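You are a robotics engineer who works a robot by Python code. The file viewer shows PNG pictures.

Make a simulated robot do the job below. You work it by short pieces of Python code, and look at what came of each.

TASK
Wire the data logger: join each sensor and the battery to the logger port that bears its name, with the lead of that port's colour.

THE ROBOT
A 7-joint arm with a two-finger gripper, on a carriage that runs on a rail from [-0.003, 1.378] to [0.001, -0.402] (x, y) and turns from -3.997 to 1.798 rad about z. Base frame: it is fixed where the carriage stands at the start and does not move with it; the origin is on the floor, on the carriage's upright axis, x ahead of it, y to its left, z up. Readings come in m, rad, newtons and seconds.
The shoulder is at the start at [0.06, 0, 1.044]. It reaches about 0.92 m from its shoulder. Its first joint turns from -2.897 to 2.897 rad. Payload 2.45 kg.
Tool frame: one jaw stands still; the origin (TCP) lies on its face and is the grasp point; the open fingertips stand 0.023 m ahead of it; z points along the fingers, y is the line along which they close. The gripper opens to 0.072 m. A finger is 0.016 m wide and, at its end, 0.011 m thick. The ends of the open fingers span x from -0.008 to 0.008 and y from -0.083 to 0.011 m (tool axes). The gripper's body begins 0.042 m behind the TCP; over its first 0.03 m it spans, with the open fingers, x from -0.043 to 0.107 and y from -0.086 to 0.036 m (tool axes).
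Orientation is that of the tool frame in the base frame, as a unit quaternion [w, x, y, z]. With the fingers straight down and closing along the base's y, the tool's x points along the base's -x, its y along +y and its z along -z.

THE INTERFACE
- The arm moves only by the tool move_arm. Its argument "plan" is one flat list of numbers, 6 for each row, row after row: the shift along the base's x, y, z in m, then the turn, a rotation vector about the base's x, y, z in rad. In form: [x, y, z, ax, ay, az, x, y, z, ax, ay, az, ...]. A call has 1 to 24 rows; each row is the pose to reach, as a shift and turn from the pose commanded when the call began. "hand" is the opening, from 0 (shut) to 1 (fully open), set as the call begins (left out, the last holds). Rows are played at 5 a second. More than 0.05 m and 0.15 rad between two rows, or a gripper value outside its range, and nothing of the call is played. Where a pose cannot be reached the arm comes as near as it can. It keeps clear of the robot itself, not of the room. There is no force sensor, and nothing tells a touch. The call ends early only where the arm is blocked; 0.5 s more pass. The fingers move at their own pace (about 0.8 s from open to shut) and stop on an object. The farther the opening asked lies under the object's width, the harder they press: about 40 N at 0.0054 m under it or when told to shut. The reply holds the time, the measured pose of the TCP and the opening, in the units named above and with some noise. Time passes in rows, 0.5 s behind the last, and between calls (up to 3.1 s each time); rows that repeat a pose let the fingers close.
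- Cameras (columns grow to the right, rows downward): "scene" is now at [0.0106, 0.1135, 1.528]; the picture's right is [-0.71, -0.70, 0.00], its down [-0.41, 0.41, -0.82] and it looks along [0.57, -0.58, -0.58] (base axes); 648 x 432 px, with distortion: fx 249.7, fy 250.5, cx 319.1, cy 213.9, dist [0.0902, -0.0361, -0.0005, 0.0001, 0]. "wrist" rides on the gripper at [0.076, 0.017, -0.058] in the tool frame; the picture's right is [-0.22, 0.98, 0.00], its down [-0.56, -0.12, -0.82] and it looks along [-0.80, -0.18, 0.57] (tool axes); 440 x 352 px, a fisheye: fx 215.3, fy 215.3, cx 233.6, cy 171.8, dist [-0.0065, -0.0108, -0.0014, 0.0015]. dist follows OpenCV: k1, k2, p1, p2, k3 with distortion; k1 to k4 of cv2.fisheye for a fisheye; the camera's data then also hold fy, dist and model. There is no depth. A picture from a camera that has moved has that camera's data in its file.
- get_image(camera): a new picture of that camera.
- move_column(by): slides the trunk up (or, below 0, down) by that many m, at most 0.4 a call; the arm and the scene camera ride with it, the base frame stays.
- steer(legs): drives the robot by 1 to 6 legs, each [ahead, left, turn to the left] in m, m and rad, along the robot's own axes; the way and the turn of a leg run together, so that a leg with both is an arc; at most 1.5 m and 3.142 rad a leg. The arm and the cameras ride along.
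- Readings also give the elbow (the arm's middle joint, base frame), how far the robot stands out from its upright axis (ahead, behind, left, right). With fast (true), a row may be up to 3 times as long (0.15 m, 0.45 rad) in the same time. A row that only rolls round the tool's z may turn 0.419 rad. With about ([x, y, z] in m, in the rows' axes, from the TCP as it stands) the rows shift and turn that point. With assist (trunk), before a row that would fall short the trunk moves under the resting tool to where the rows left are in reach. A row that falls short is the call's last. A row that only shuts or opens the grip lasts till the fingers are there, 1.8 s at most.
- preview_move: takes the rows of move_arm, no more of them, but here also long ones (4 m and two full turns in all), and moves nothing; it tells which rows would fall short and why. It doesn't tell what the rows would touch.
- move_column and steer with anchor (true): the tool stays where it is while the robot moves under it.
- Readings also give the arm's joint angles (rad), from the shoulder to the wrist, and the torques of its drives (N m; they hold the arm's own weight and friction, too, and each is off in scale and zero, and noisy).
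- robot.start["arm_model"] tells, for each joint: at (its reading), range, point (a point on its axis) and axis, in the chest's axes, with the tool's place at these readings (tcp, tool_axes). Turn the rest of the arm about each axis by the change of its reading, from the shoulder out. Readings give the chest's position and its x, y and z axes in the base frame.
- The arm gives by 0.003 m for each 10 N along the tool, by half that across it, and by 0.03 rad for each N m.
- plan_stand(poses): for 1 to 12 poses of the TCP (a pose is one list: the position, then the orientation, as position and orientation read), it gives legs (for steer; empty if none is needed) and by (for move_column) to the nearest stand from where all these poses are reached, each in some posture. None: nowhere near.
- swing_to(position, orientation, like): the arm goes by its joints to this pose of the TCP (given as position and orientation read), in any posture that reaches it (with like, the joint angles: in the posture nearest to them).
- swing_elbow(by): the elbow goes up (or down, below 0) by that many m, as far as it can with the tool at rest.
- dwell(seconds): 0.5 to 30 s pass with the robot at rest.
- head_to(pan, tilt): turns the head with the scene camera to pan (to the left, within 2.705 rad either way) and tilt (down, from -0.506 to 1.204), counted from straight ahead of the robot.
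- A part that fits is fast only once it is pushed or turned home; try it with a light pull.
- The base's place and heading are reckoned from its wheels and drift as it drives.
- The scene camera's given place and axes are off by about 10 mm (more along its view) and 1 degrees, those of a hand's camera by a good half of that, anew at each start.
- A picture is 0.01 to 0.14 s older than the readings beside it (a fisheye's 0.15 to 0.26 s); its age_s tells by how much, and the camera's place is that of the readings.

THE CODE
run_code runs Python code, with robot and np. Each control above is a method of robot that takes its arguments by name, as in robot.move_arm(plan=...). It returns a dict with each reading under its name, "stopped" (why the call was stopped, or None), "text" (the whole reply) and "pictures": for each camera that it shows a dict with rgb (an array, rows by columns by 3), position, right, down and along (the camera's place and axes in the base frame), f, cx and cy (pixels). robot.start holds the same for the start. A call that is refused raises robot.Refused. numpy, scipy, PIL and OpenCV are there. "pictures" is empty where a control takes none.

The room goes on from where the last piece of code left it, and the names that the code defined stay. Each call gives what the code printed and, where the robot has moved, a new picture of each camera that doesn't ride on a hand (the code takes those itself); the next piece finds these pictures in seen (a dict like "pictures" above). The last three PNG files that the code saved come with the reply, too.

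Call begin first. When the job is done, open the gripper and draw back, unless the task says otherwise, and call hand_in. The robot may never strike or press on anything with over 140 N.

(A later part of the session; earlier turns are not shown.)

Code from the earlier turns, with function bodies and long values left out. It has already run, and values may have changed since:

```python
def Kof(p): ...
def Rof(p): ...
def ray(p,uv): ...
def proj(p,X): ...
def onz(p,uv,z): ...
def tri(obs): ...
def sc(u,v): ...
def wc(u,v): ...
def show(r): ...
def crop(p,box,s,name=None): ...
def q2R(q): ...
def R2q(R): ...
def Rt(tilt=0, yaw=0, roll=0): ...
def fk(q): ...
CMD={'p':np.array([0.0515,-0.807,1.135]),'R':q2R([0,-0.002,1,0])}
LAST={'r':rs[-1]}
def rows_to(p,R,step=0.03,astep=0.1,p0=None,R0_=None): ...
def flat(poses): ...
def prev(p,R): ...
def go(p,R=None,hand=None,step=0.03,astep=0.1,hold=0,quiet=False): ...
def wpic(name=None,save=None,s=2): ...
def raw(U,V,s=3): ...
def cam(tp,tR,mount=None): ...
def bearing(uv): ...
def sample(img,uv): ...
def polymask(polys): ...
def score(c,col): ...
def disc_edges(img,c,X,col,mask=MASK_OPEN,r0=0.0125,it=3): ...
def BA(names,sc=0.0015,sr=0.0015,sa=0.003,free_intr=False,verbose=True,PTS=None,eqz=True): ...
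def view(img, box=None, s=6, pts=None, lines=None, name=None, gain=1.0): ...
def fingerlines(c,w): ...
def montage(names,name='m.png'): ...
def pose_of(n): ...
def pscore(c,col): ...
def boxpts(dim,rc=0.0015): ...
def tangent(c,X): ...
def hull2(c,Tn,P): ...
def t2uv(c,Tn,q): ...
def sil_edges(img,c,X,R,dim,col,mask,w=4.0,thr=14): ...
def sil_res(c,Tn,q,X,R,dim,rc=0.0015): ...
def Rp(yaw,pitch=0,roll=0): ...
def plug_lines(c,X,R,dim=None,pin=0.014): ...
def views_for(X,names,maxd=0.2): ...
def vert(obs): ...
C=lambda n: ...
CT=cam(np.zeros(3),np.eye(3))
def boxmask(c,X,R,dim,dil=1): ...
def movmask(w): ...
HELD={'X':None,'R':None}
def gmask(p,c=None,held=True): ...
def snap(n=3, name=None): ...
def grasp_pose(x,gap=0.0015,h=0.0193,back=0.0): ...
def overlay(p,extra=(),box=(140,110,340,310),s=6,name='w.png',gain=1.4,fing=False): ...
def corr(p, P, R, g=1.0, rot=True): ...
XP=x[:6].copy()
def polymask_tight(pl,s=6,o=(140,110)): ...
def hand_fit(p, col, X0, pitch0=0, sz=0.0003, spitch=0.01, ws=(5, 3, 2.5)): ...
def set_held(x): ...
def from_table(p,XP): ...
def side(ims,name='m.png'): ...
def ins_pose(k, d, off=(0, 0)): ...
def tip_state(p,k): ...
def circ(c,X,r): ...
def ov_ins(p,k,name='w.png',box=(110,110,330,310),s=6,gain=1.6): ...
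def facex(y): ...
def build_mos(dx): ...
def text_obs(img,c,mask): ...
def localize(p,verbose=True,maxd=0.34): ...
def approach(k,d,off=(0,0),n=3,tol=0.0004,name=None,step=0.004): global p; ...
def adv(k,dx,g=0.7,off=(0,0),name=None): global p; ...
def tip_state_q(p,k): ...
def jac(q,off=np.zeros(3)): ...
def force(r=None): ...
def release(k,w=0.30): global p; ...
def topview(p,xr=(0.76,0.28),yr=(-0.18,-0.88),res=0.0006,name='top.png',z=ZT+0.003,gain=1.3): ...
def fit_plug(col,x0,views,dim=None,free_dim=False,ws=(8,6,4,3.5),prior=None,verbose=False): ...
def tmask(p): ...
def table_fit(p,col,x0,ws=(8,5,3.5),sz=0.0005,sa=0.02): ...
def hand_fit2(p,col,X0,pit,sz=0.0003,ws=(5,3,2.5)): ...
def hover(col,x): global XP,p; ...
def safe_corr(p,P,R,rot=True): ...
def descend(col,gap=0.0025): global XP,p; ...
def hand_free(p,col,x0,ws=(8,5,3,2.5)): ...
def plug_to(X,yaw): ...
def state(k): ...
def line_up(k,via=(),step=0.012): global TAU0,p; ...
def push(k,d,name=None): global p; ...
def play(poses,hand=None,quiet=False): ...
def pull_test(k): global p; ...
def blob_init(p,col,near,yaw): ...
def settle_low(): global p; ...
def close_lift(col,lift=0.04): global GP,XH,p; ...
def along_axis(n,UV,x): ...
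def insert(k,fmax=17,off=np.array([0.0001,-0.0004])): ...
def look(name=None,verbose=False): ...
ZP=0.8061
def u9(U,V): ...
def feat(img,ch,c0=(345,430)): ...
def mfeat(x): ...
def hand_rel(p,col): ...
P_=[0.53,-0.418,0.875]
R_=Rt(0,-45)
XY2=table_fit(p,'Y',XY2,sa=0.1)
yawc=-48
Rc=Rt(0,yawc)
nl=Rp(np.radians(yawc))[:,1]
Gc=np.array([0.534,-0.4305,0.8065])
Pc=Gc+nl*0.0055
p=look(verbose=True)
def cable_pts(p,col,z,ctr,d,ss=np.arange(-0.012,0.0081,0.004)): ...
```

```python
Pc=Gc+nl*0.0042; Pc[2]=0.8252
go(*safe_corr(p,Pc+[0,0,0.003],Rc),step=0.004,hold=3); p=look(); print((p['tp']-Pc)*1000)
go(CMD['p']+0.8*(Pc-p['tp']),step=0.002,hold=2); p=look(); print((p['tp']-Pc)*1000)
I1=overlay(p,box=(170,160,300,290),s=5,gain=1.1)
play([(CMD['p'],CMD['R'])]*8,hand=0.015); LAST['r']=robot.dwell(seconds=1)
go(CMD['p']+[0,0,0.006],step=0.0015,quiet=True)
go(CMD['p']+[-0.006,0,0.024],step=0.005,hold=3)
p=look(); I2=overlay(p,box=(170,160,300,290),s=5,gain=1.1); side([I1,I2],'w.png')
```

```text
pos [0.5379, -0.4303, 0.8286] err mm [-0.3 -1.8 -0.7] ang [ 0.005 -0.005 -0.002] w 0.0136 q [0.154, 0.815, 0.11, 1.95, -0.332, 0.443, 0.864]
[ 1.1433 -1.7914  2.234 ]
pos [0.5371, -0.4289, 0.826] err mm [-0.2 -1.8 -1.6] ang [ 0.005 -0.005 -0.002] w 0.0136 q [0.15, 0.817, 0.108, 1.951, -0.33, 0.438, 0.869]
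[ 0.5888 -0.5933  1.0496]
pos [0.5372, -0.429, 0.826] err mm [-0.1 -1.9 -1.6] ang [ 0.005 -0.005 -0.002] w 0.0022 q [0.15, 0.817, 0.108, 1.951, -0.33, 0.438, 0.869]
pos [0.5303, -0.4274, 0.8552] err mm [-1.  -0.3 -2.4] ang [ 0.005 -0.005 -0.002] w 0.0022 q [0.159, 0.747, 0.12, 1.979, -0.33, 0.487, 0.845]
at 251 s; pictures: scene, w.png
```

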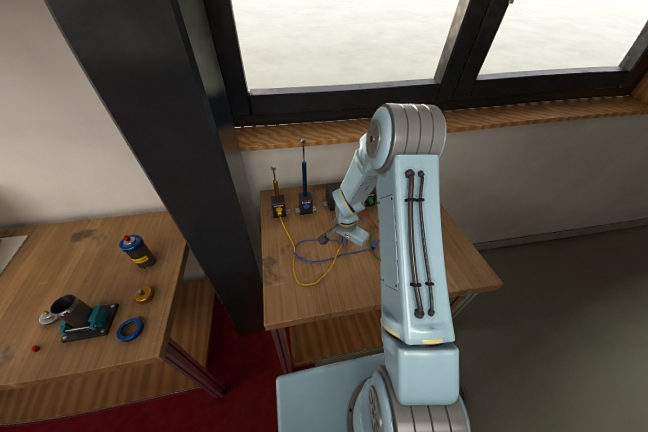

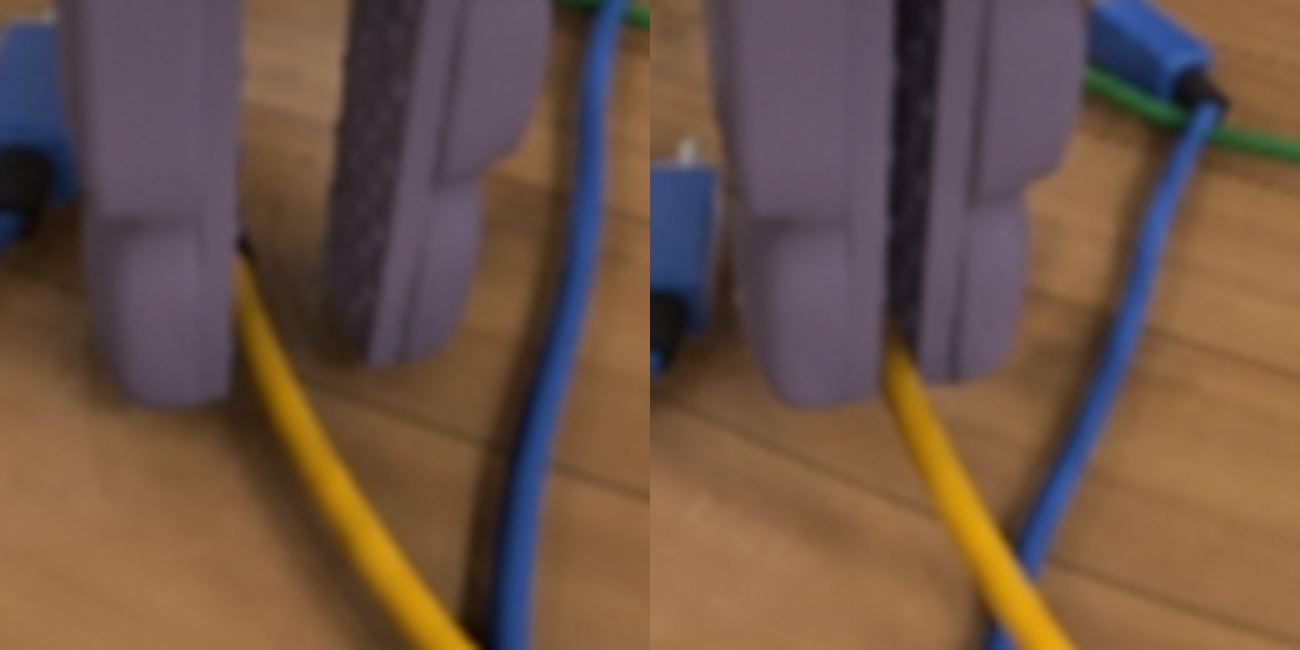

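```python
go(CMD['p']+[-0.01,0,0.012],step=0.006,quiet=True)
P_=np.array([0.428,-0.455,0.868]); print(prev(P_,Rc))
go(P_,Rc,step=0.01,hold=1)
go([0.420,-0.447,0.832],Rc,step=0.005,hold=3)
p=look(); go(CMD['p']+[0,0,0.8265-p['tp'][2]],step=0.002,hold=2)
play([(CMD['p'],CMD['R'])]*4,hand=0.19,quiet=True)
go(CMD['p']+nl*0.002,step=0.003,quiet=True)
go(CMD['p']+[0,0,0.04],step=0.008,quiet=True)
go([0.47,-0.52,0.94],Rt(-15,0),step=0.02,hold=3,hand=0.35)
p=look(name='o5',verbose=True); topview(p,xr=(0.76,0.30)); view(p['rgb'],None,3,name='w.png',gain=1.1)
```

```text
every row is in reach
pos [0.4269, -0.4539, 0.8668] err mm [-1.1  1.1 -1.2] ang [-0.002  0.001 -0.001] w 0.0022 q [0.23, 0.609, 0.089, 2.316, -0.298, 0.262, 0.845]
pos [0.4191, -0.4474, 0.8315] err mm [-0.9 -0.4 -0.5] ang [ 0.001  0.002 -0.001] w 0.0022 q [0.176, 0.696, 0.038, 2.34, -0.267, 0.127, 0.899]
pos [0.4188, -0.4476, 0.828] err mm [-1.2 -0.6  0.9] ang [-0.002  0.001 -0.001] w 0.0022 q [0.171, 0.71, 0.033, 2.339, -0.264, 0.113, 0.902]
pos [0.4686, -0.519, 0.9378] err mm [-1.4  1.  -2.2] ang [ 0.002  0.001 -0.   ] w 0.0253 q [0.586, 0.63, 0.429, 1.955, -0.665, 1.059, -0.199]
loc [ 0.4687 -0.5191  0.9376] -read [ 0.1 -0.1 -0.2] -cmd [-1.3  0.9 -2.4] sd [0.64 0.47 0.51] Bs48 Bl29 txt []
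at 264 s; pictures: scene, top.png, w.png
```

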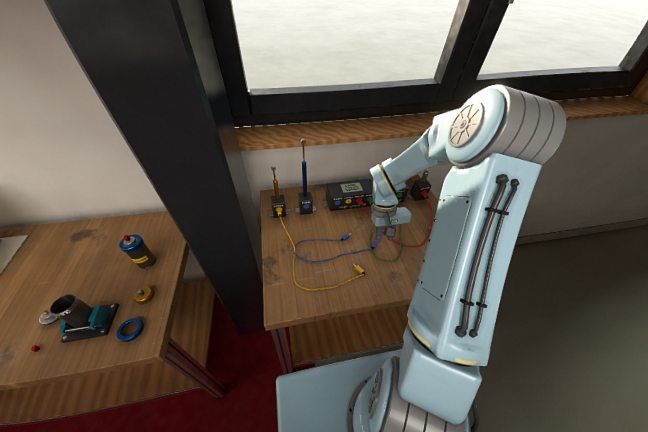

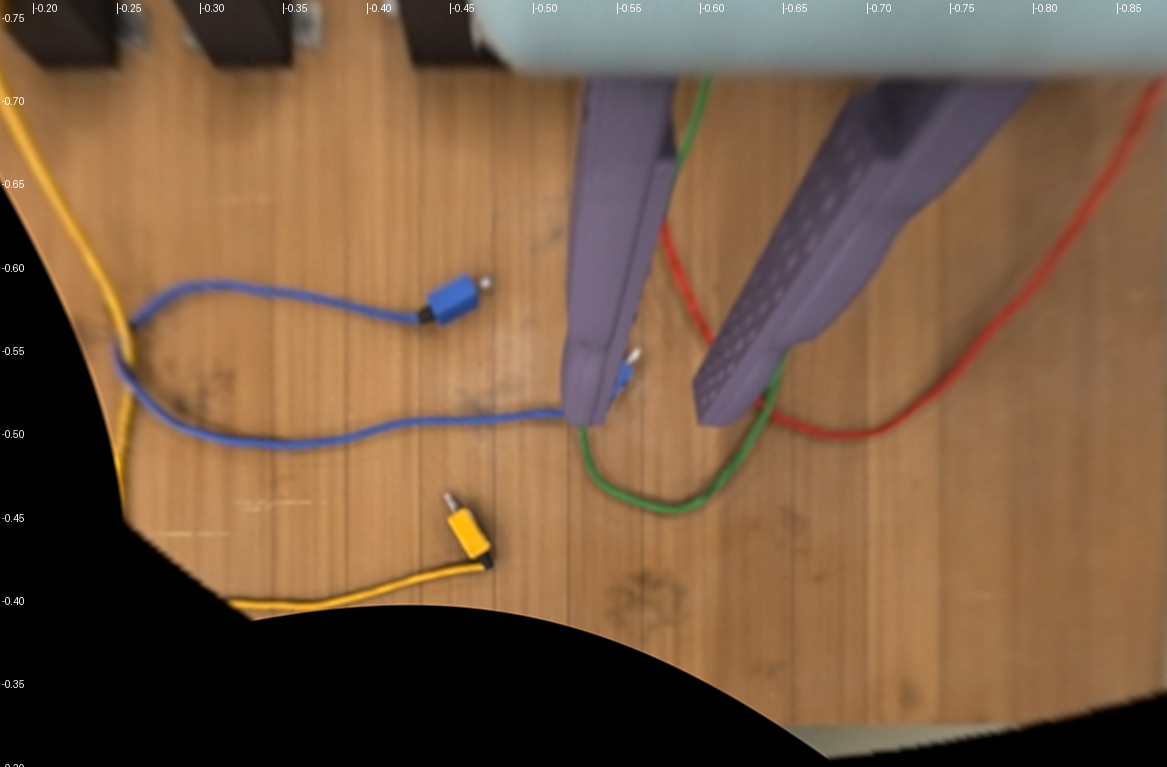

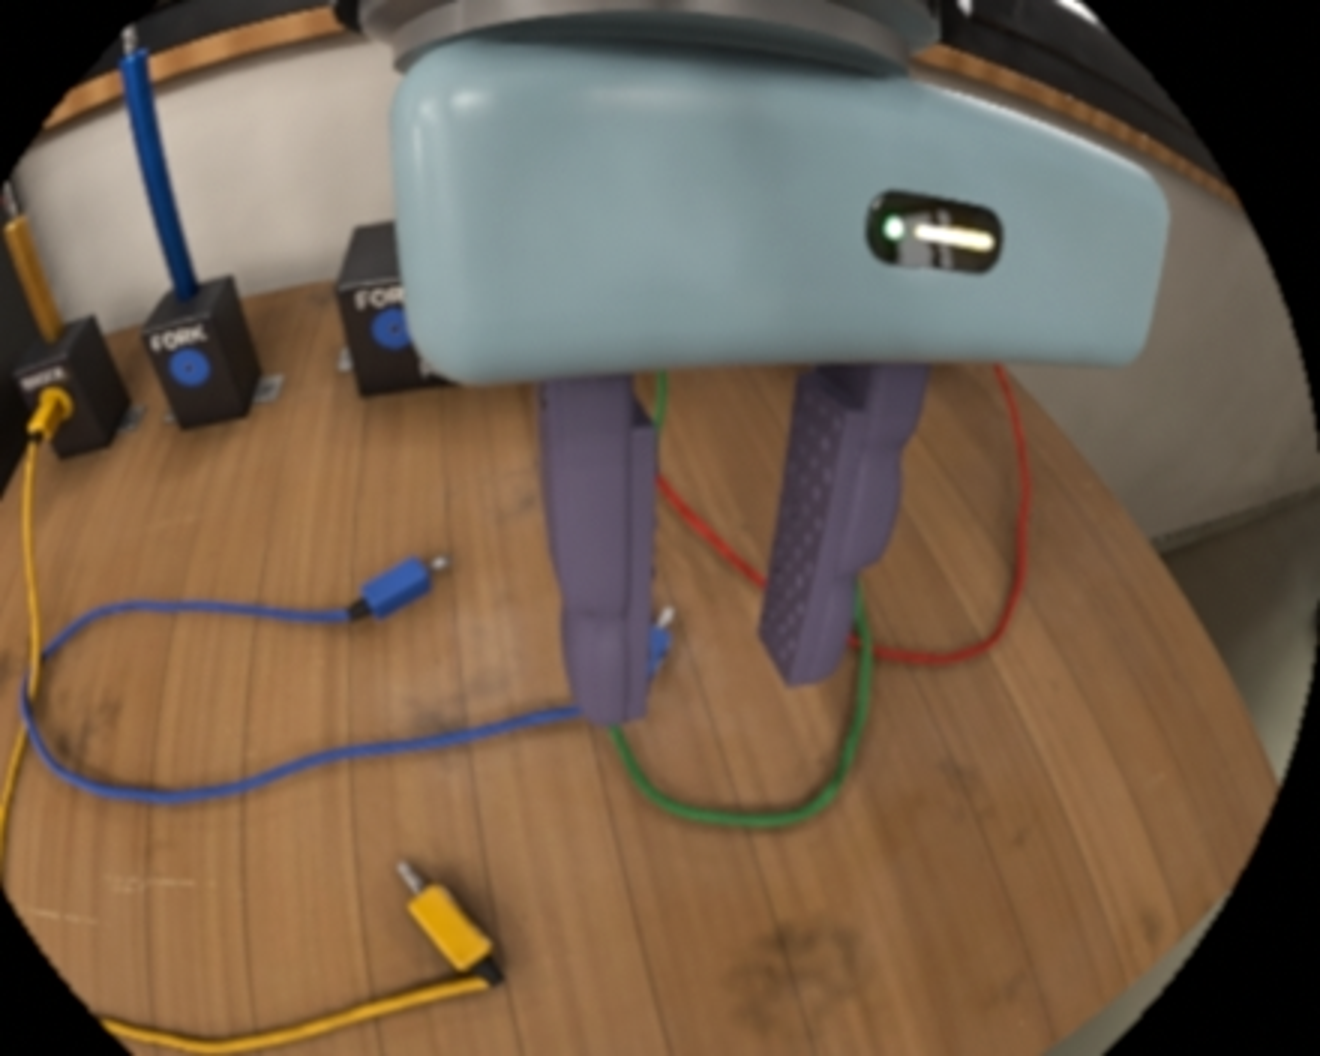

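```python
ZP=0.8065
XB1=table_fit(p,'B',blob_init(p,'B',[0.578,-0.452],-1.1))
XY2=table_fit(p,'Y',blob_init(p,'Y',[0.44,-0.461],0.5))
P_,R_=grasp_pose(XB1,h=0.055); print(prev(P_,R_))
hover('B',XB1); descend('B'); print(LAST['r']['joint angles'])
```

```text
plug [ 0.5776 -0.4524  0.8065 -1.0827  0.0026  0.0023] sd [ 0.4  0.2  0.5 25.  18.6 19.7] med 0.06 49
  plug [ 0.4393 -0.4617  0.8058  0.5429 -0.0037  0.048 ] sd [ 0.2  0.2  0.5 18.8 19.  19.7] med 0.54 57
every row is in reach
loc [ 0.5784 -0.4386  0.861 ] -read [-0.8 -0.7 -0.1] -cmd [ 0.1 -1.3 -0.5] sd [0.46 0.21 0.25] Bl48 Yl48 Gs38 txt [2] [ 0.6 -0.1]
  plug [ 0.5774 -0.4524  0.8073 -1.0695 -0.0192  0.015 ] sd [ 0.1  0.5  0.4  6.8 12.8 12.7] med 0.18 75
loc [ 0.5812 -0.4409  0.8425] -read [ 0.2 -0.9  0.2] -cmd [-0.5 -0.1 -1.8] sd [0.49 0.25 0.24] Bl48 Yl48 Gs17 txt [2] [1.1 0.4]
  plug [ 0.5766 -0.4513  0.8074 -1.0734 -0.0162  0.0126] sd [ 0.1  0.5  0.3  6.8 11.4 13.6] med 0.19 72
loc [ 0.582  -0.4411  0.8298] -read [ 1.4 -0.2 -0.3] -cmd [ 0.6 -0.3 -1.8] sd [0.38 0.3  0.22] Bl48 Yl48 txt [2, 8] [ 1.1  0.  -0.2 -0.1]
  plug [ 0.5774 -0.4527  0.8069 -1.0618 -0.0164 -0.002 ] sd [ 0.1  0.6  0.3  9.8 10.5 14.4] med 0.17 60
  err [ 1.1 -0.2 -0. ]
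[-0.201, 0.867, -0.255, 1.892, -0.543, 0.318, 1.485]
at 270 s; pictures: scene, w.png, d.png
```

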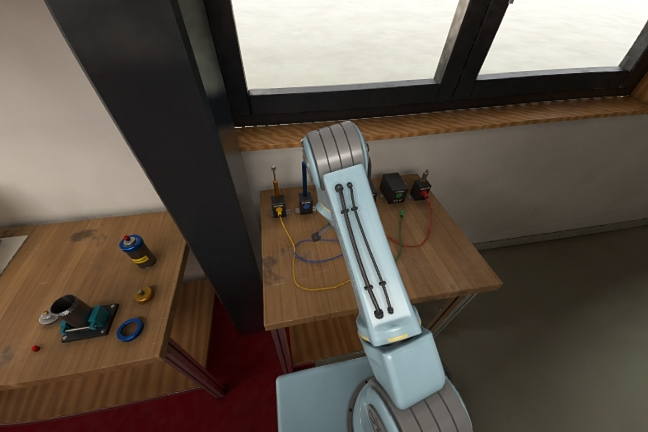

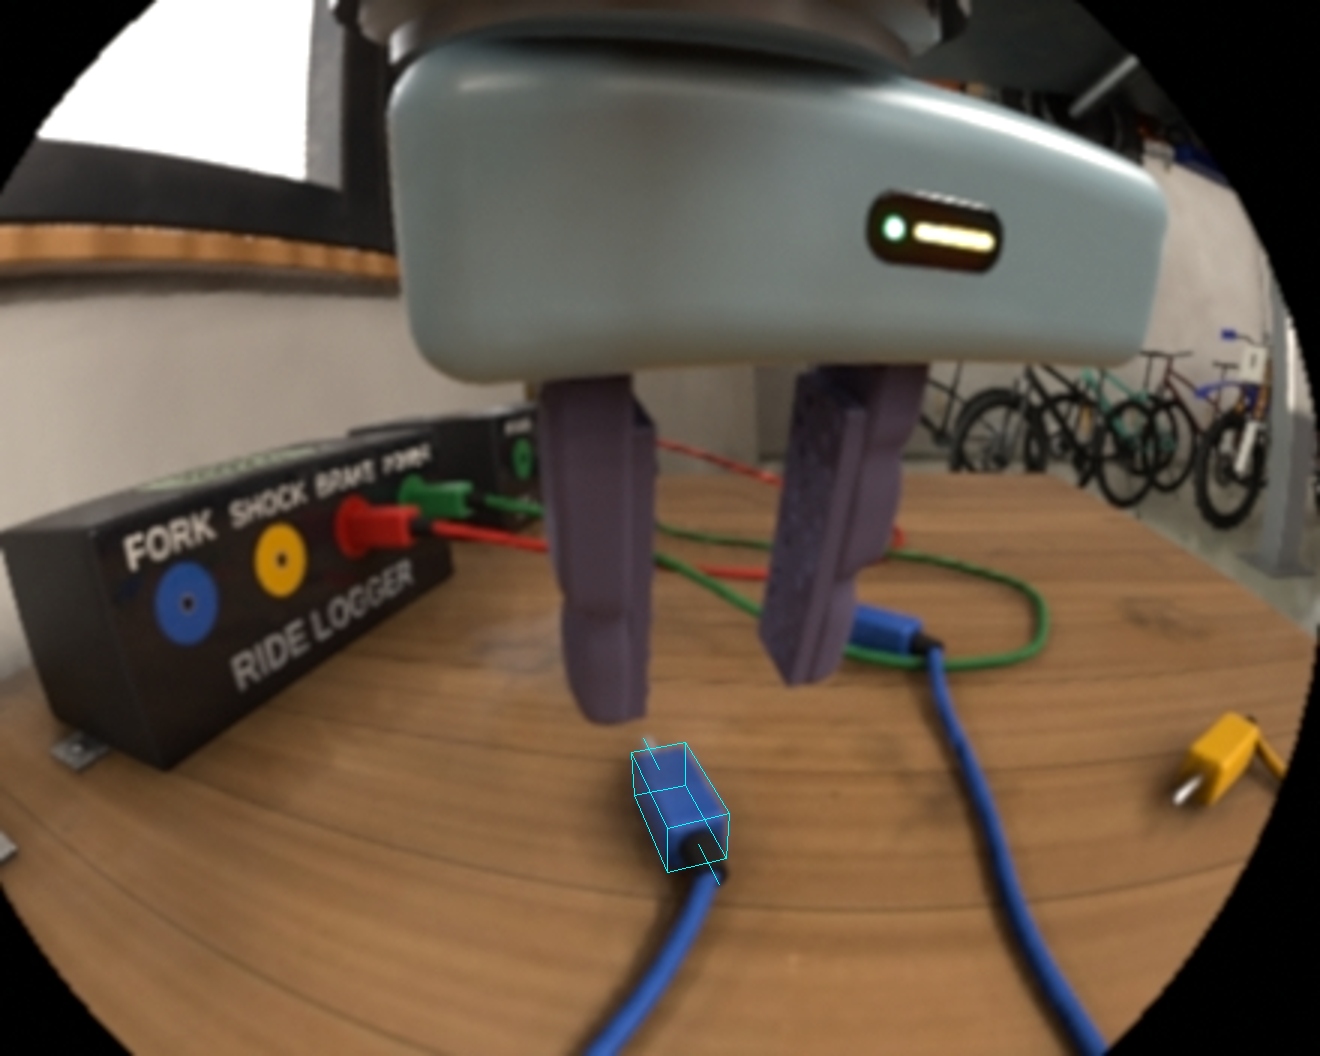

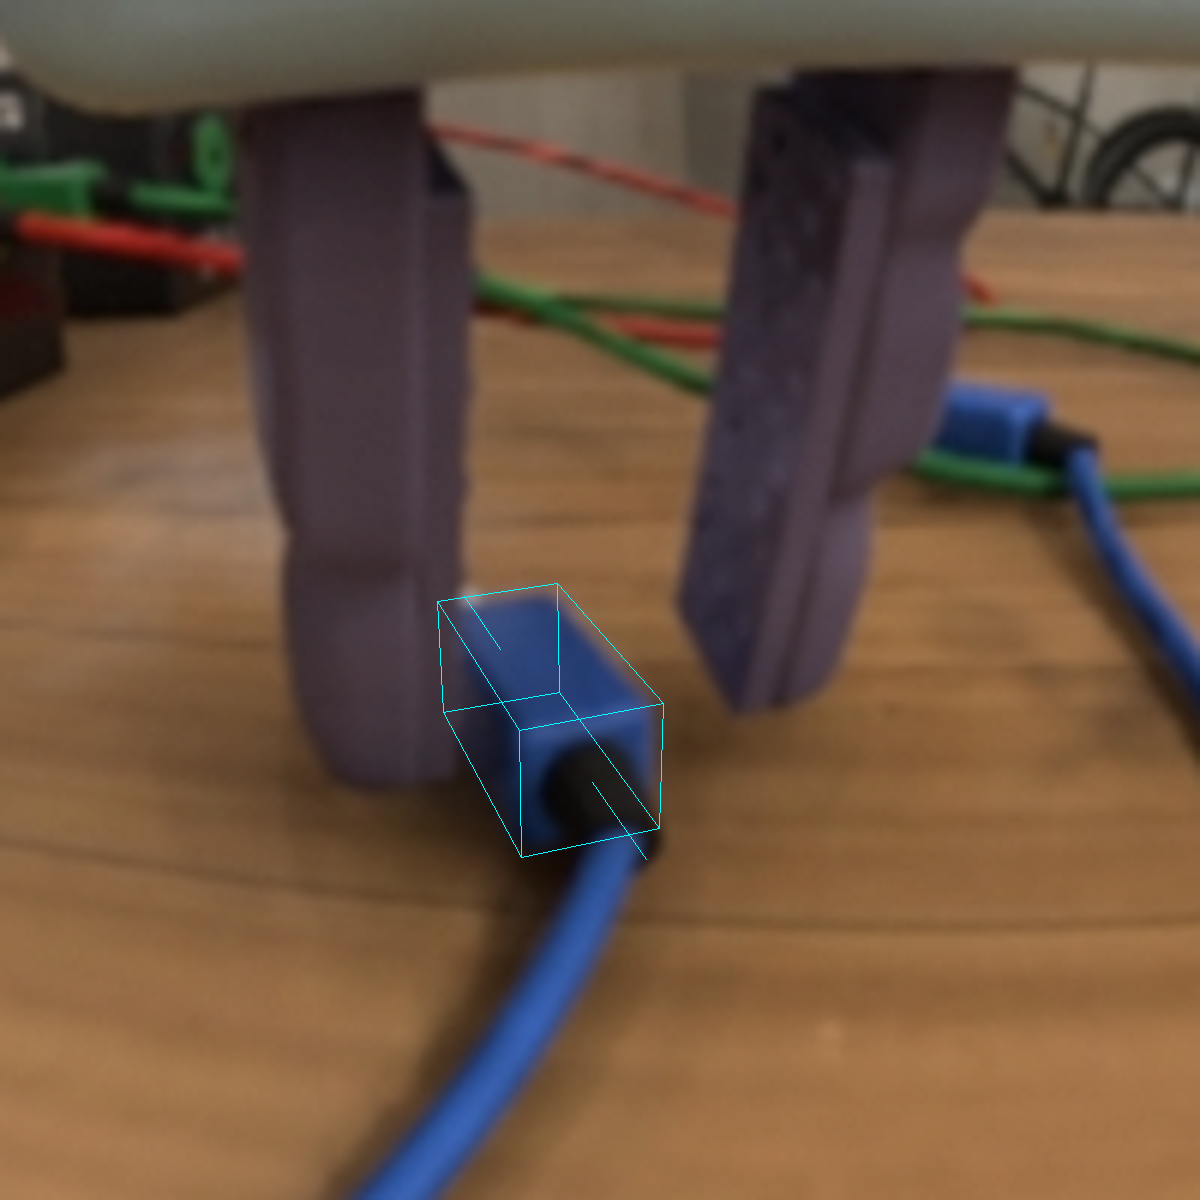

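```python
close_lift('B',lift=0.04)
hand_rel(p,'B')
P1,R1=ins_pose('Bs',0.035); print(prev(P1,R1))
go(P1,R1,step=0.01,astep=0.06,hold=3)
p=look(verbose=True); xf=hand_free(p,'B',HELD['x'],ws=(4,3,2.5)); xrel=hand_rel(p,'B')
view(p['rgb'],None,3,name='w.png',gain=1.1)
view(p['rgb'],(195,190,265,265),9,lines=[(l,'cyan') for l in plug_lines(CT,HELD['X'],HELD['R'])],gain=1.5,name='g2.png')
```

```text
err [-0.1 -0.1  2. ]
  err [ 0.2 -0.2  0.7]
  err [-0.1 -0.1 -0.8]
  err [-0.9  0.   0.5]
  width 0.0115 [0.27, -20.53, -0.3, -5.04, 0.11, 0.05, -0.05]
loc [ 0.5793 -0.4423  0.8262] -read [-0.4 -1.  -0.7] -cmd [-0.2 -0.8 -1.7] sd [0.36 0.3  0.23] Bl48 Yl48 txt [2, 8] [ 0.6 -0.3 -0.   0.2]
  from table [  7.46  -6.   -19.73] 0.0 w 0.0115
  hand fit mm [  7.79  -6.01 -18.87] ypr [ 0.002  0.004 -0.002] med 0.22 51
  free fit mm [  7.4   -5.84 -18.62] ypr [ 0.007  0.012 -0.025] sd [ 0.5  0.2  0.3  7.4 11.6 14.3] med 0.2 50
  free fit mm [  7.66  -5.92 -18.74] ypr [ 0.007  0.013 -0.022] sd [ 0.5  0.2  0.3  7.4 11.4 14.2] med 0.21 51
  free fit mm [  7.88  -5.99 -18.79] ypr [ 0.009  0.017 -0.023] sd [ 0.5  0.2  0.3  7.4 11.4 14.4] med 0.18 50
  w 0.0115
  rel [331.4 413.1  76.9] [110. 111. 111. 109.] -> [  9.67  -5.8  -18.62] pitch 0.01 tip z -18.89
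every row is in reach
pos [0.6495, -0.3251, 0.863] err mm [-0.7 -0.4 -1.1] ang [ 0.    -0.001 -0.002] w 0.0115 q [0.0, 0.845, 0.19, 1.751, -0.813, 0.305, 0.721]
loc [ 0.649  -0.3258  0.8623] -read [-0.5 -0.7 -0.7] -cmd [-1.2 -1.2 -1.8] sd [0.14 0.16 0.14] Bl48 Yl48 txt [0, 1] [ 0.2 -0.4 -0.3  0.6]
  free fit mm [  8.    -5.83 -18.68] ypr [-0.001 -0.015 -0.025] sd [ 0.5  0.2  0.3  7.  12.1 14.5] med 0.18 50
  rel [329.6 416.   80. ] [121. 118. 116. 115.] -> [ 10.01  -5.8  -19.14] pitch 0.021 tip z -19.73
at 284 s; pictures: scene, g.png, w.png, g2.png
```

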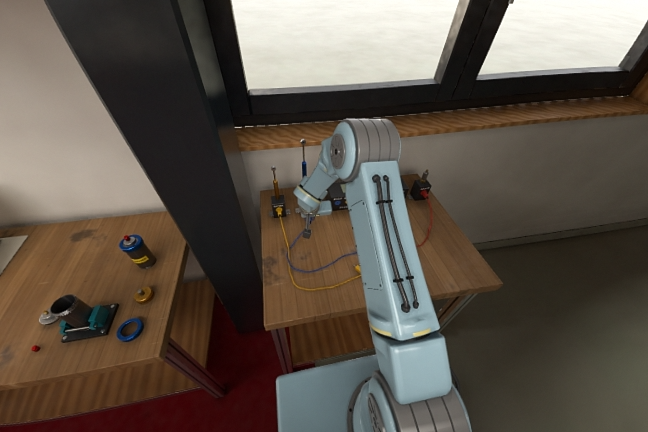

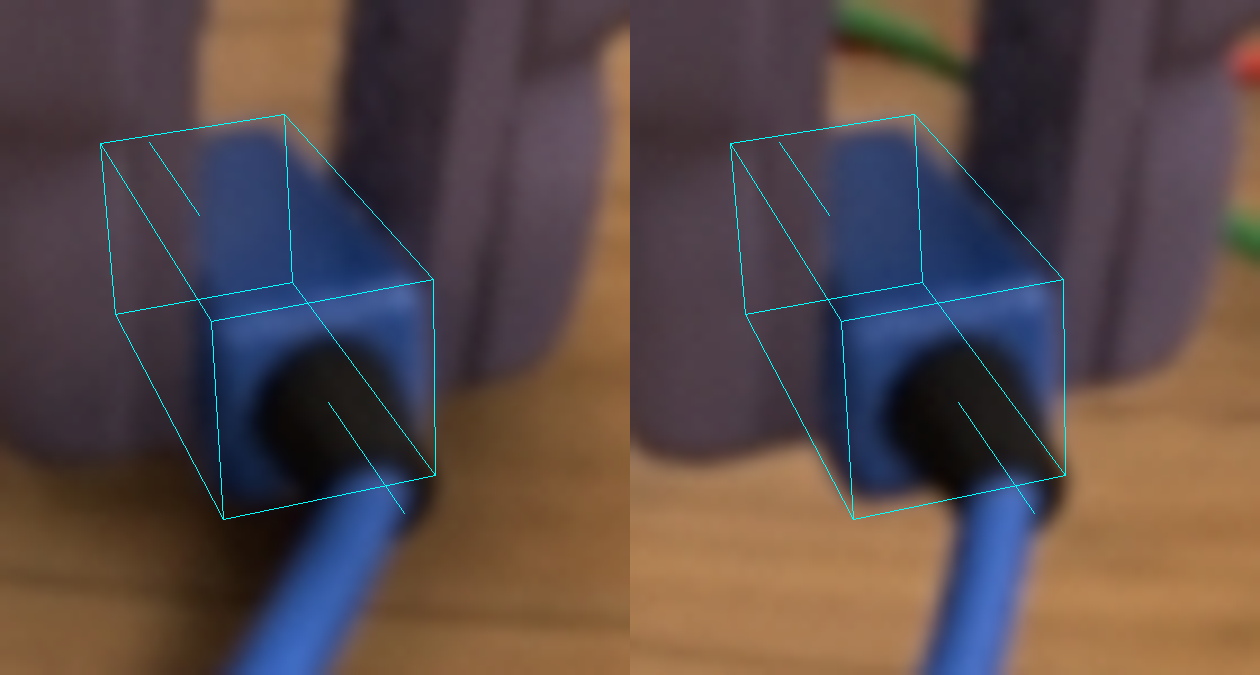

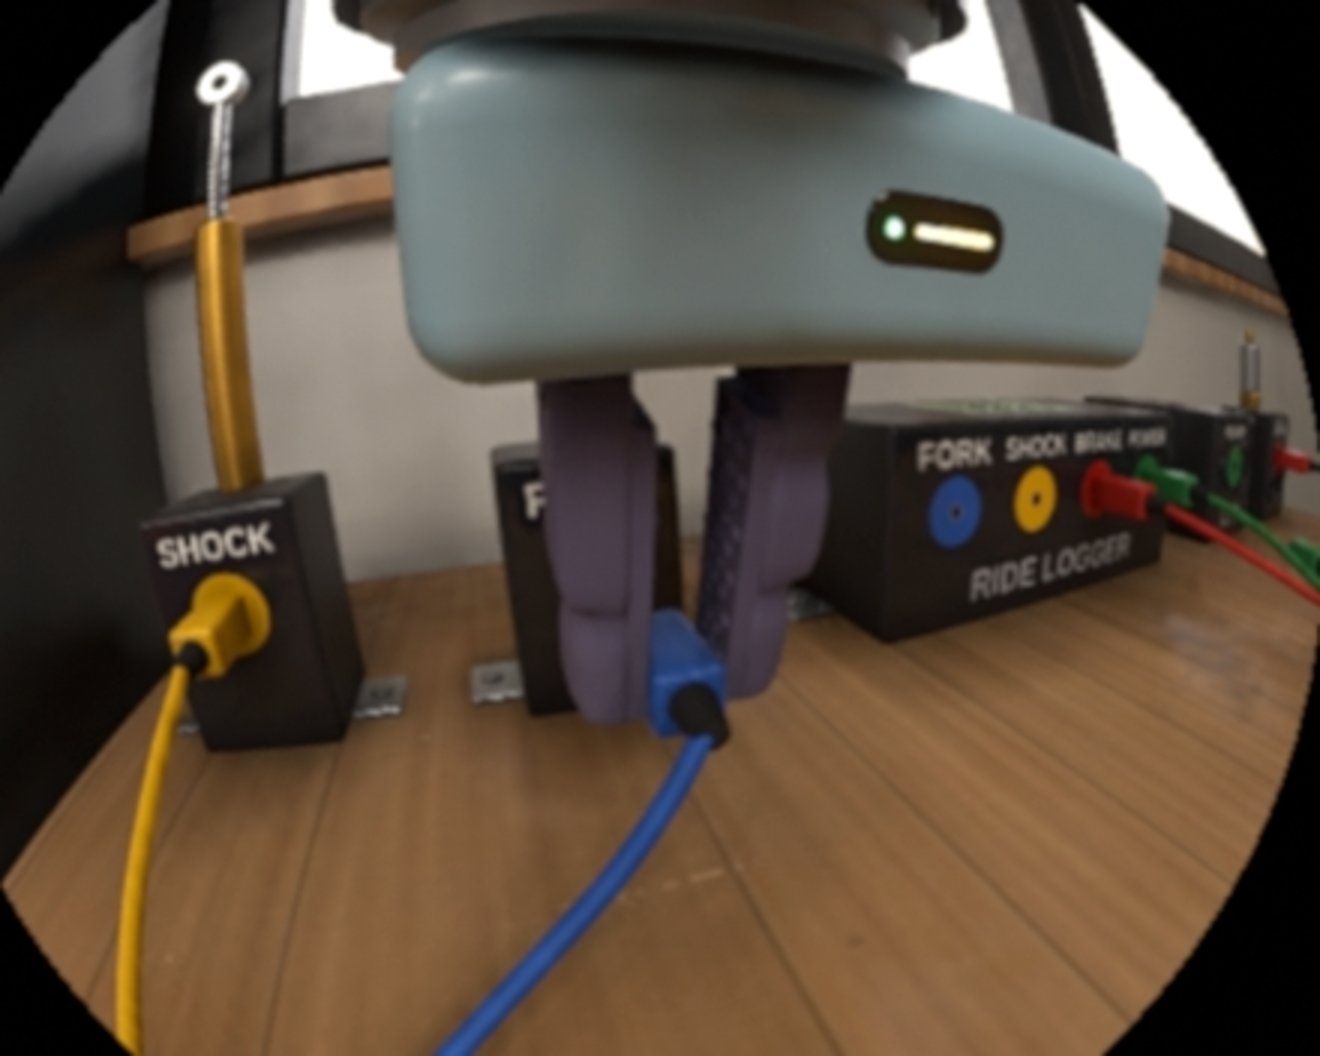

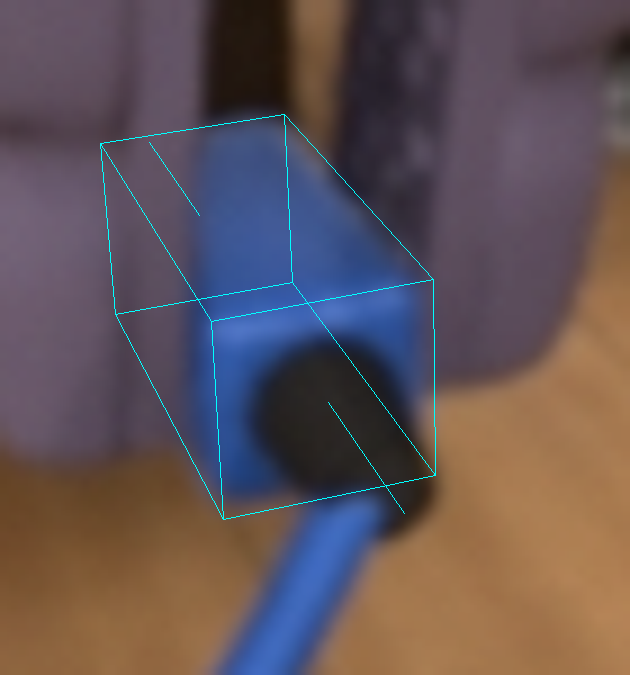

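```python
set_held(np.array([0.0088,-0.0058,-0.0189,0,0.005,0]))
ok=line_up('Bs')
if ok: print(insert('Bs',off=np.array([0,0.])))
```

```text
loc [ 0.6655 -0.3259  0.8626] -read [0.3 0.4 0.8] -cmd [-0.7 -1.  -1.4] sd [0.13 0.13 0.11] Bl48 Yl48 txt [0, 1] [ 0.2 -0.3 -0.6  0.4]
tip [-18.65  -0.89  -1.37] lag [0.7 1.  1.4] ypr [ 0.002 -0.002  0.003] w 0.0115
  free fit mm [  7.75  -5.79 -18.63] ypr [-0.003 -0.02  -0.021] sd [ 0.5  0.2  0.3  7.1 12.  14.6] med 0.25 52
tip [-6.51  0.13 -0.17] lag [0.1 0.9 1.5] ypr [ 0.003  0.004 -0.006] w 0.0115
tip [-2.51  0.41  0.21] lag [0.6 0.3 1.2] ypr [-0.006  0.002  0.003] w 0.0115
tip [-2.62  0.23  0.48] lag [1.  0.  0.7] ypr [-0.006  0.002  0.003] w 0.0115
tip [-1.54  0.08 -0.79] lag [ 0.4 -0.1  1.5] ypr [-0.006  0.002  0.003] w 0.0115
tip [-1.76 -0.97  0.45] lag [0.2 0.7 0.8] ypr [-0.006  0.002  0.003] w 0.0115
tip [-2.6   0.25  0.18] lag [0.8 0.1 0.6] ypr [-0.007  0.002  0.003] w 0.0115
loc [ 0.6817 -0.3243  0.8643] -read [ 0.5 -0.1 -1. ] -cmd [-0.8 -0.1 -0.6] sd [0.1  0.11 0.09] Bl48 Yl48 txt [0, 1, 2] [-0.1 -0.5  0.1  0.9  0.2 -0.4]
tip [-0.18 -0.04 -1.12] lag [0.1 0.3 1.8] F [ 0.1  0.1 -0.1] ypr [-0.006  0.002  0.003] w 0.0115
tip [ 1.16 -0.67  0.39] lag [0.6 1.  1. ] F [ 0.5  0.1 -0.4] ypr [-0.006  0.002  0.003] w 0.0115
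tip [3.22 0.28 0.01] lag [0.3 0.  1.3] F [ 2.2 -0.4  0. ] ypr [-0.006  0.004  0.004] w 0.0115
tip [3.56 0.25 0.1 ] lag [1.8 0.1 1.2] F [ 2.4 -0.6  1.9] ypr [-0.006  0.004  0.004] w 0.0115
tip [5.6 0.2 0.1] lag [1.5 0.1 1.2] F [ 3.  -1.2  0.9] ypr [-0.005  0.004  0.004] w 0.0115
tip [7.38 0.26 0.09] lag [1.5 0.1 1.2] F [ 3.3 -1.4  1.2] ypr [-0.005  0.004  0.004] w 0.0115
tip [8.07 0.22 0.07] lag [2.6 0.1 1.1] F [ 5.3 -1.6  1.2] ypr [-0.005  0.006  0.004] w 0.0115
tip [9.23 0.23 0.07] lag [3.2 0.1 1.1] F [ 8.1 -2.2  1.1] ypr [-0.006  0.008  0.004] w 0.0115
tip [11.67  0.19  0.09] lag [2.6 0.1 1. ] F [ 8.  -1.   1.4] ypr [-0.007  0.008  0.004] w 0.0115
tip [11.87  0.16  0.11] lag [4.2 0.2 1. ] F [ 7.8 -1.9  1.3] ypr [-0.006  0.008  0.004] w 0.0115
tip [14.03  0.15  0.09] lag [3.8 0.1 1. ] F [10.5 -0.2  1. ] ypr [-0.007  0.008  0.003] w 0.0115
tip [14.    0.15  0.02] lag [5.  0.1 0.9] F [12.9 -0.6  0.5] ypr [-0.008  0.014  0.002] w 0.0115
tip [14.1   0.18  0.05] lag [ 6.3 -0.   0.9] F [15.1 -0.8  0.5] ypr [-0.009  0.012  0.003] w 0.0115
tip [14.03  0.12  0.03] lag [7.5 0.1 0.8] F [19.3 -1.2  0.1] ypr [-0.009  0.017  0.003] w 0.0115
True
at 302 s; pictures: scene, w.png
```

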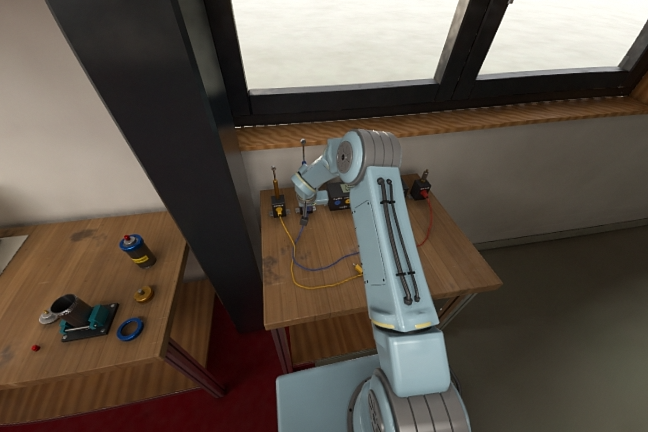

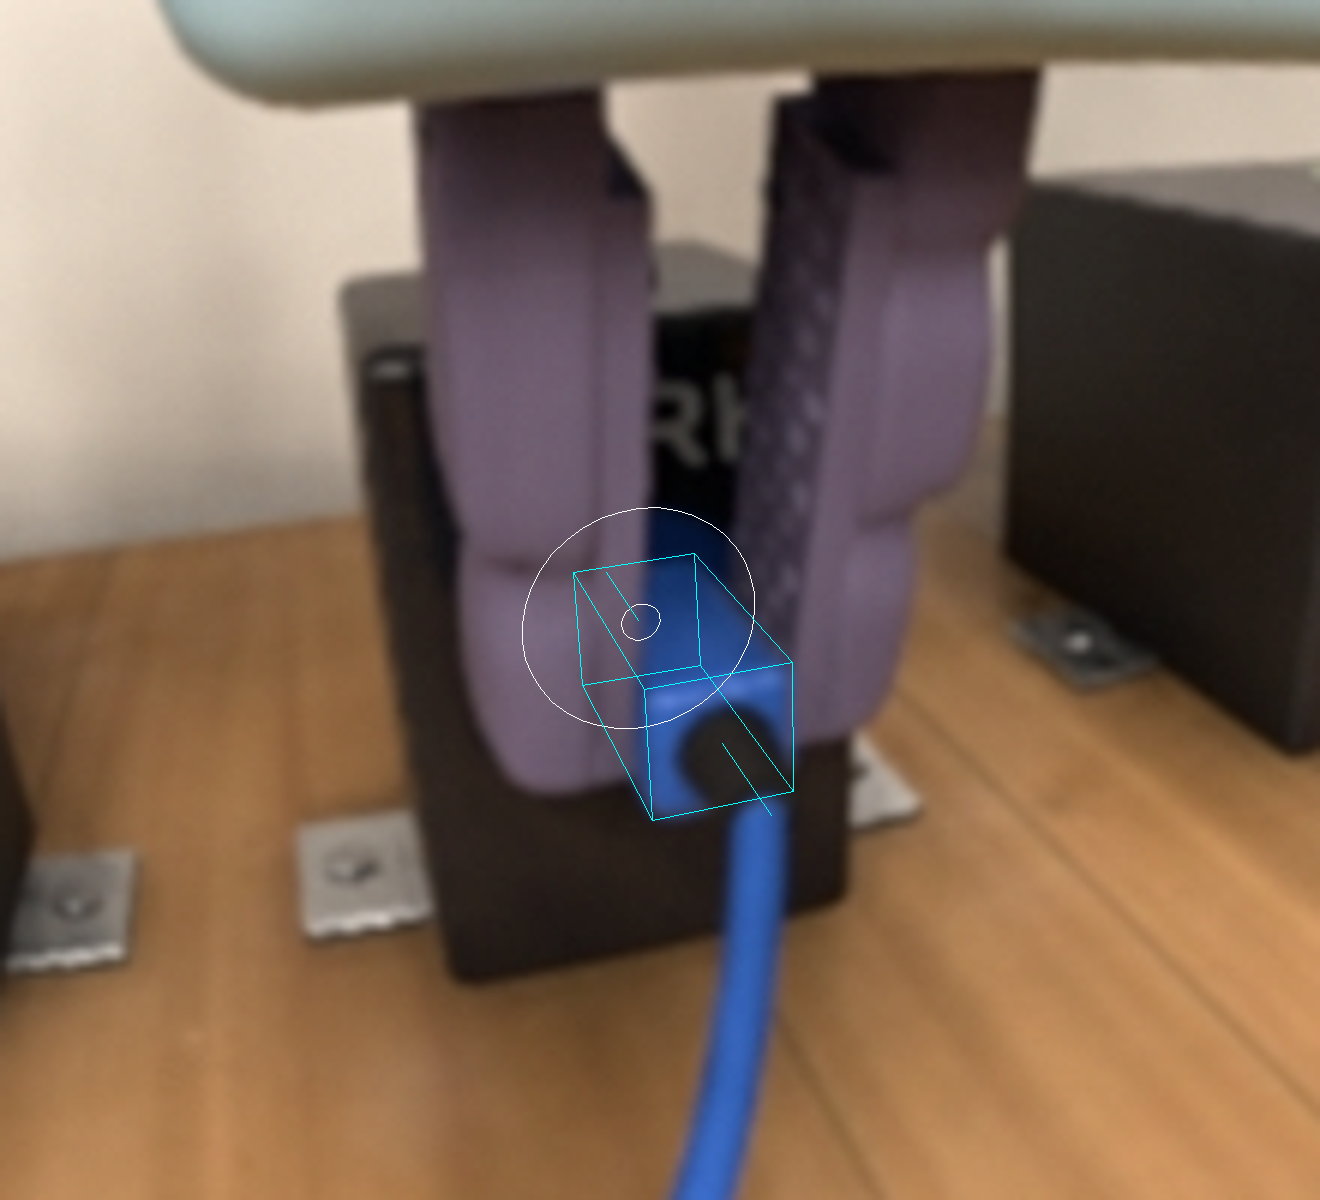

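```python
if pull_test('Bs'):
    release('Bs')
    go([0.62,-0.38,0.92],Rt(10,0),step=0.02,quiet=True)
    go([0.54,-0.55,0.89],Rt(-10,-30),step=0.02,hold=3,hand=0.6)
    p=look(name='o6',verbose=True); topview(p,xr=(0.62,0.44),yr=(-0.44,-0.66),res=0.0002,gain=1.0,z=0.805); view(p['rgb'],None,3,name='w.png',gain=1.1)
```

```text
tip [14.01  0.12  0.07] lag [2.2 0.2 1.1] F [ 6.  -1.7 -0.2] ypr [-0.005  0.006  0.004] w 0.0115
tip [14.01  0.12  0.08] lag [1.1 0.2 1.2] F [ 3.7 -1.4 -0. ] ypr [-0.005  0.004  0.004] w 0.0115
tip [14.06  0.15  0.12] lag [-0.1  0.3  1.3] F [ 0.9 -2.5  0.7] ypr [-0.003 -0.     0.005] w 0.0115
tip [14.08  0.16  0.13] lag [-1.3  0.3  1.4] F [-1.5 -2.4  1. ] ypr [-0.003 -0.002  0.005] w 0.0115
tip [14.11  0.18  0.12] lag [-2.5  0.2  1.4] F [-2.9 -0.3  1.9] ypr [-0.004 -0.002  0.004] w 0.0115
held the pull: True
tip [13.97  0.1   0.11] lag [1.1 0.2 1.2] F [-0.1 -0.2  0.9] ypr [-0.005  0.002  0.003] w 0.0115
pos [0.5395, -0.5493, 0.8895] err mm [-0.5  0.7 -0.5] ang [-0.002  0.002  0.002] w 0.0428 q [0.59, 0.813, 0.391, 1.74, -0.59, 0.972, 0.227]
loc [ 0.539  -0.5496  0.8885] -read [-0.5 -0.3 -1. ] -cmd [-1.   0.4 -1.5] sd [0.64 0.31 0.45] Bl48 Yl48 txt []
at 315 s; pictures: scene, top.png, w.png
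```

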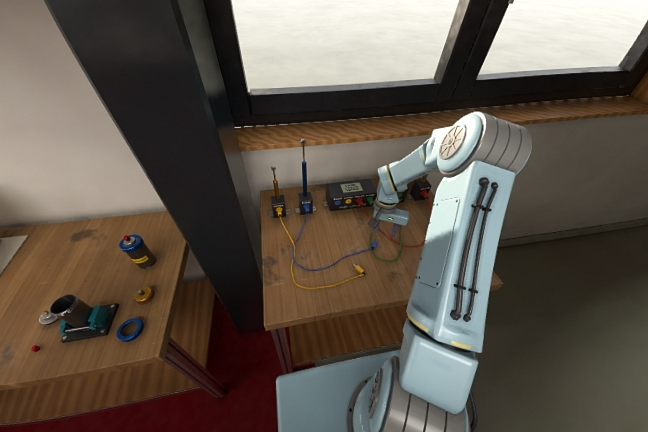

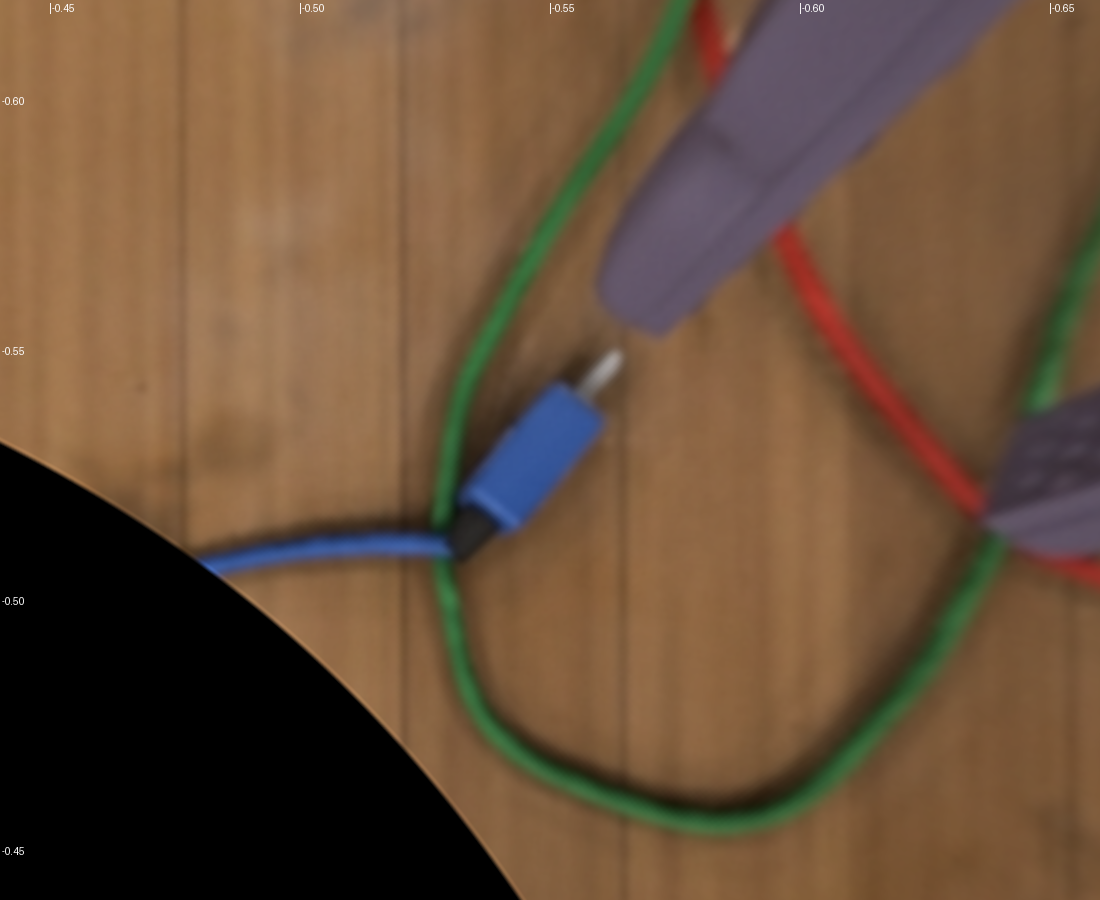

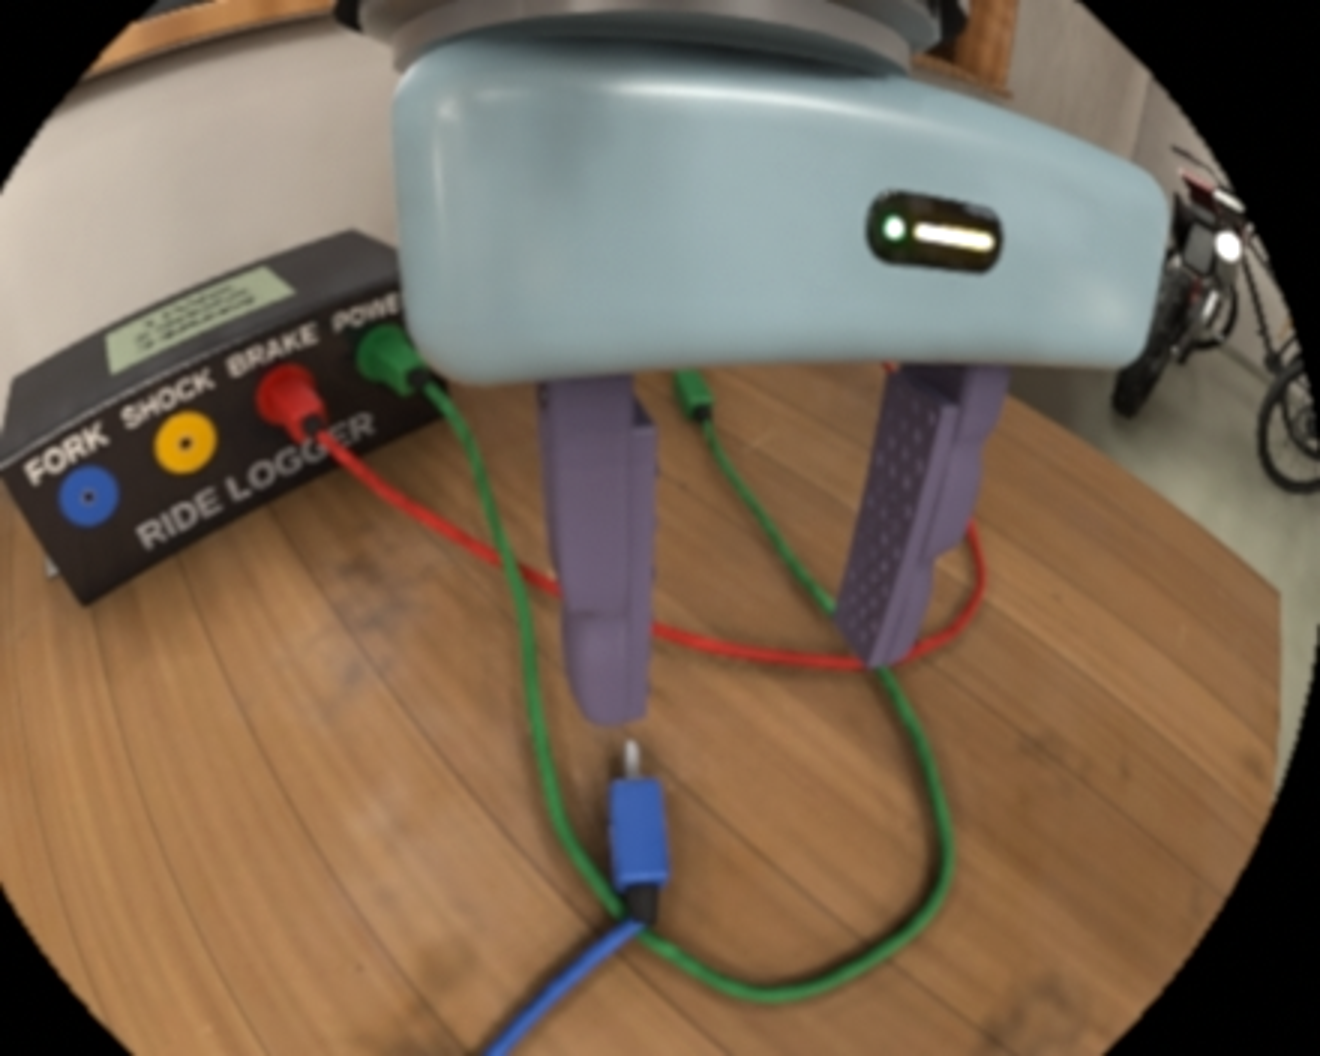

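```python
ZP=0.8064
XB2=table_fit(p,'B',np.array([0.5285,-0.546,ZP,-0.72,0,0]),sa=0.1)
hover('B',XB2)
P_,R_=grasp_pose(XP,gap=0.002,h=0.0193+0.016,back=-0.015)
go(*safe_corr(p,P_,R_),step=0.008,hold=3,quiet=True)
p=look(verbose=True); XP=table_fit(p,'B',XP,ws=(5,3.5),sa=0.05)
P_,R_=grasp_pose(XP,gap=0.002,h=0.0193+0.003,back=-0.015)
go(*safe_corr(p,P_,R_),step=0.004,hold=3,quiet=True)
p=look(verbose=True); print((p['tp']-P_)*1000); table_fit(p,'B',XP,ws=(5,3.5),sa=0.05)
overlay(p,[(l,'cyan') for l in plug_lines(p['c'],XP[:3],Rp(*XP[3:6]))],name='d.png')
```

```text
plug [ 0.528  -0.5458  0.8062 -0.6652 -0.2469  0.0342] sd [ 0.1  0.2  0.5  8.7 28.1 16.4] med 0.15 73
loc [ 0.5228 -0.5319  0.8598] -read [ 0.5 -0.4  1.4] -cmd [ 0.2 -0.2 -1.6] sd [0.68 0.32 0.38] Bl48 Yl48 txt [] 
  plug [ 0.5281 -0.547   0.8064 -0.6555 -0.0103 -0.0196] sd [ 0.3  0.4  0.4  7.6 13.8 13.7] med 0.19 69
loc [ 0.5386 -0.5456  0.8419] -read [ 0.1 -0.  -0. ] -cmd [-0.6 -0.5 -1.4] sd [0.68 0.3  0.32] Bl37 Yl48 txt [] 
  plug [ 0.5272 -0.546   0.8065 -0.6628 -0.0054  0.0038] sd [ 0.3  0.4  0.4  7.1 14.  14.9] med 0.25 88
loc [ 0.539  -0.5446  0.8291] -read [ 0.1 -0.5  0.4] -cmd [-0.2 -0.8 -1. ] sd [0.69 0.3  0.31] Bl33 Yl48 txt [] 
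[ 0.3926 -0.258   0.4202]
  plug [ 0.5275 -0.5459  0.8069 -0.646   0.0125  0.0086] sd [ 0.3  0.5  0.3  8.4 10.9 17.4] med 0.36 79
at 320 s; pictures: scene, w.png, d.png
```

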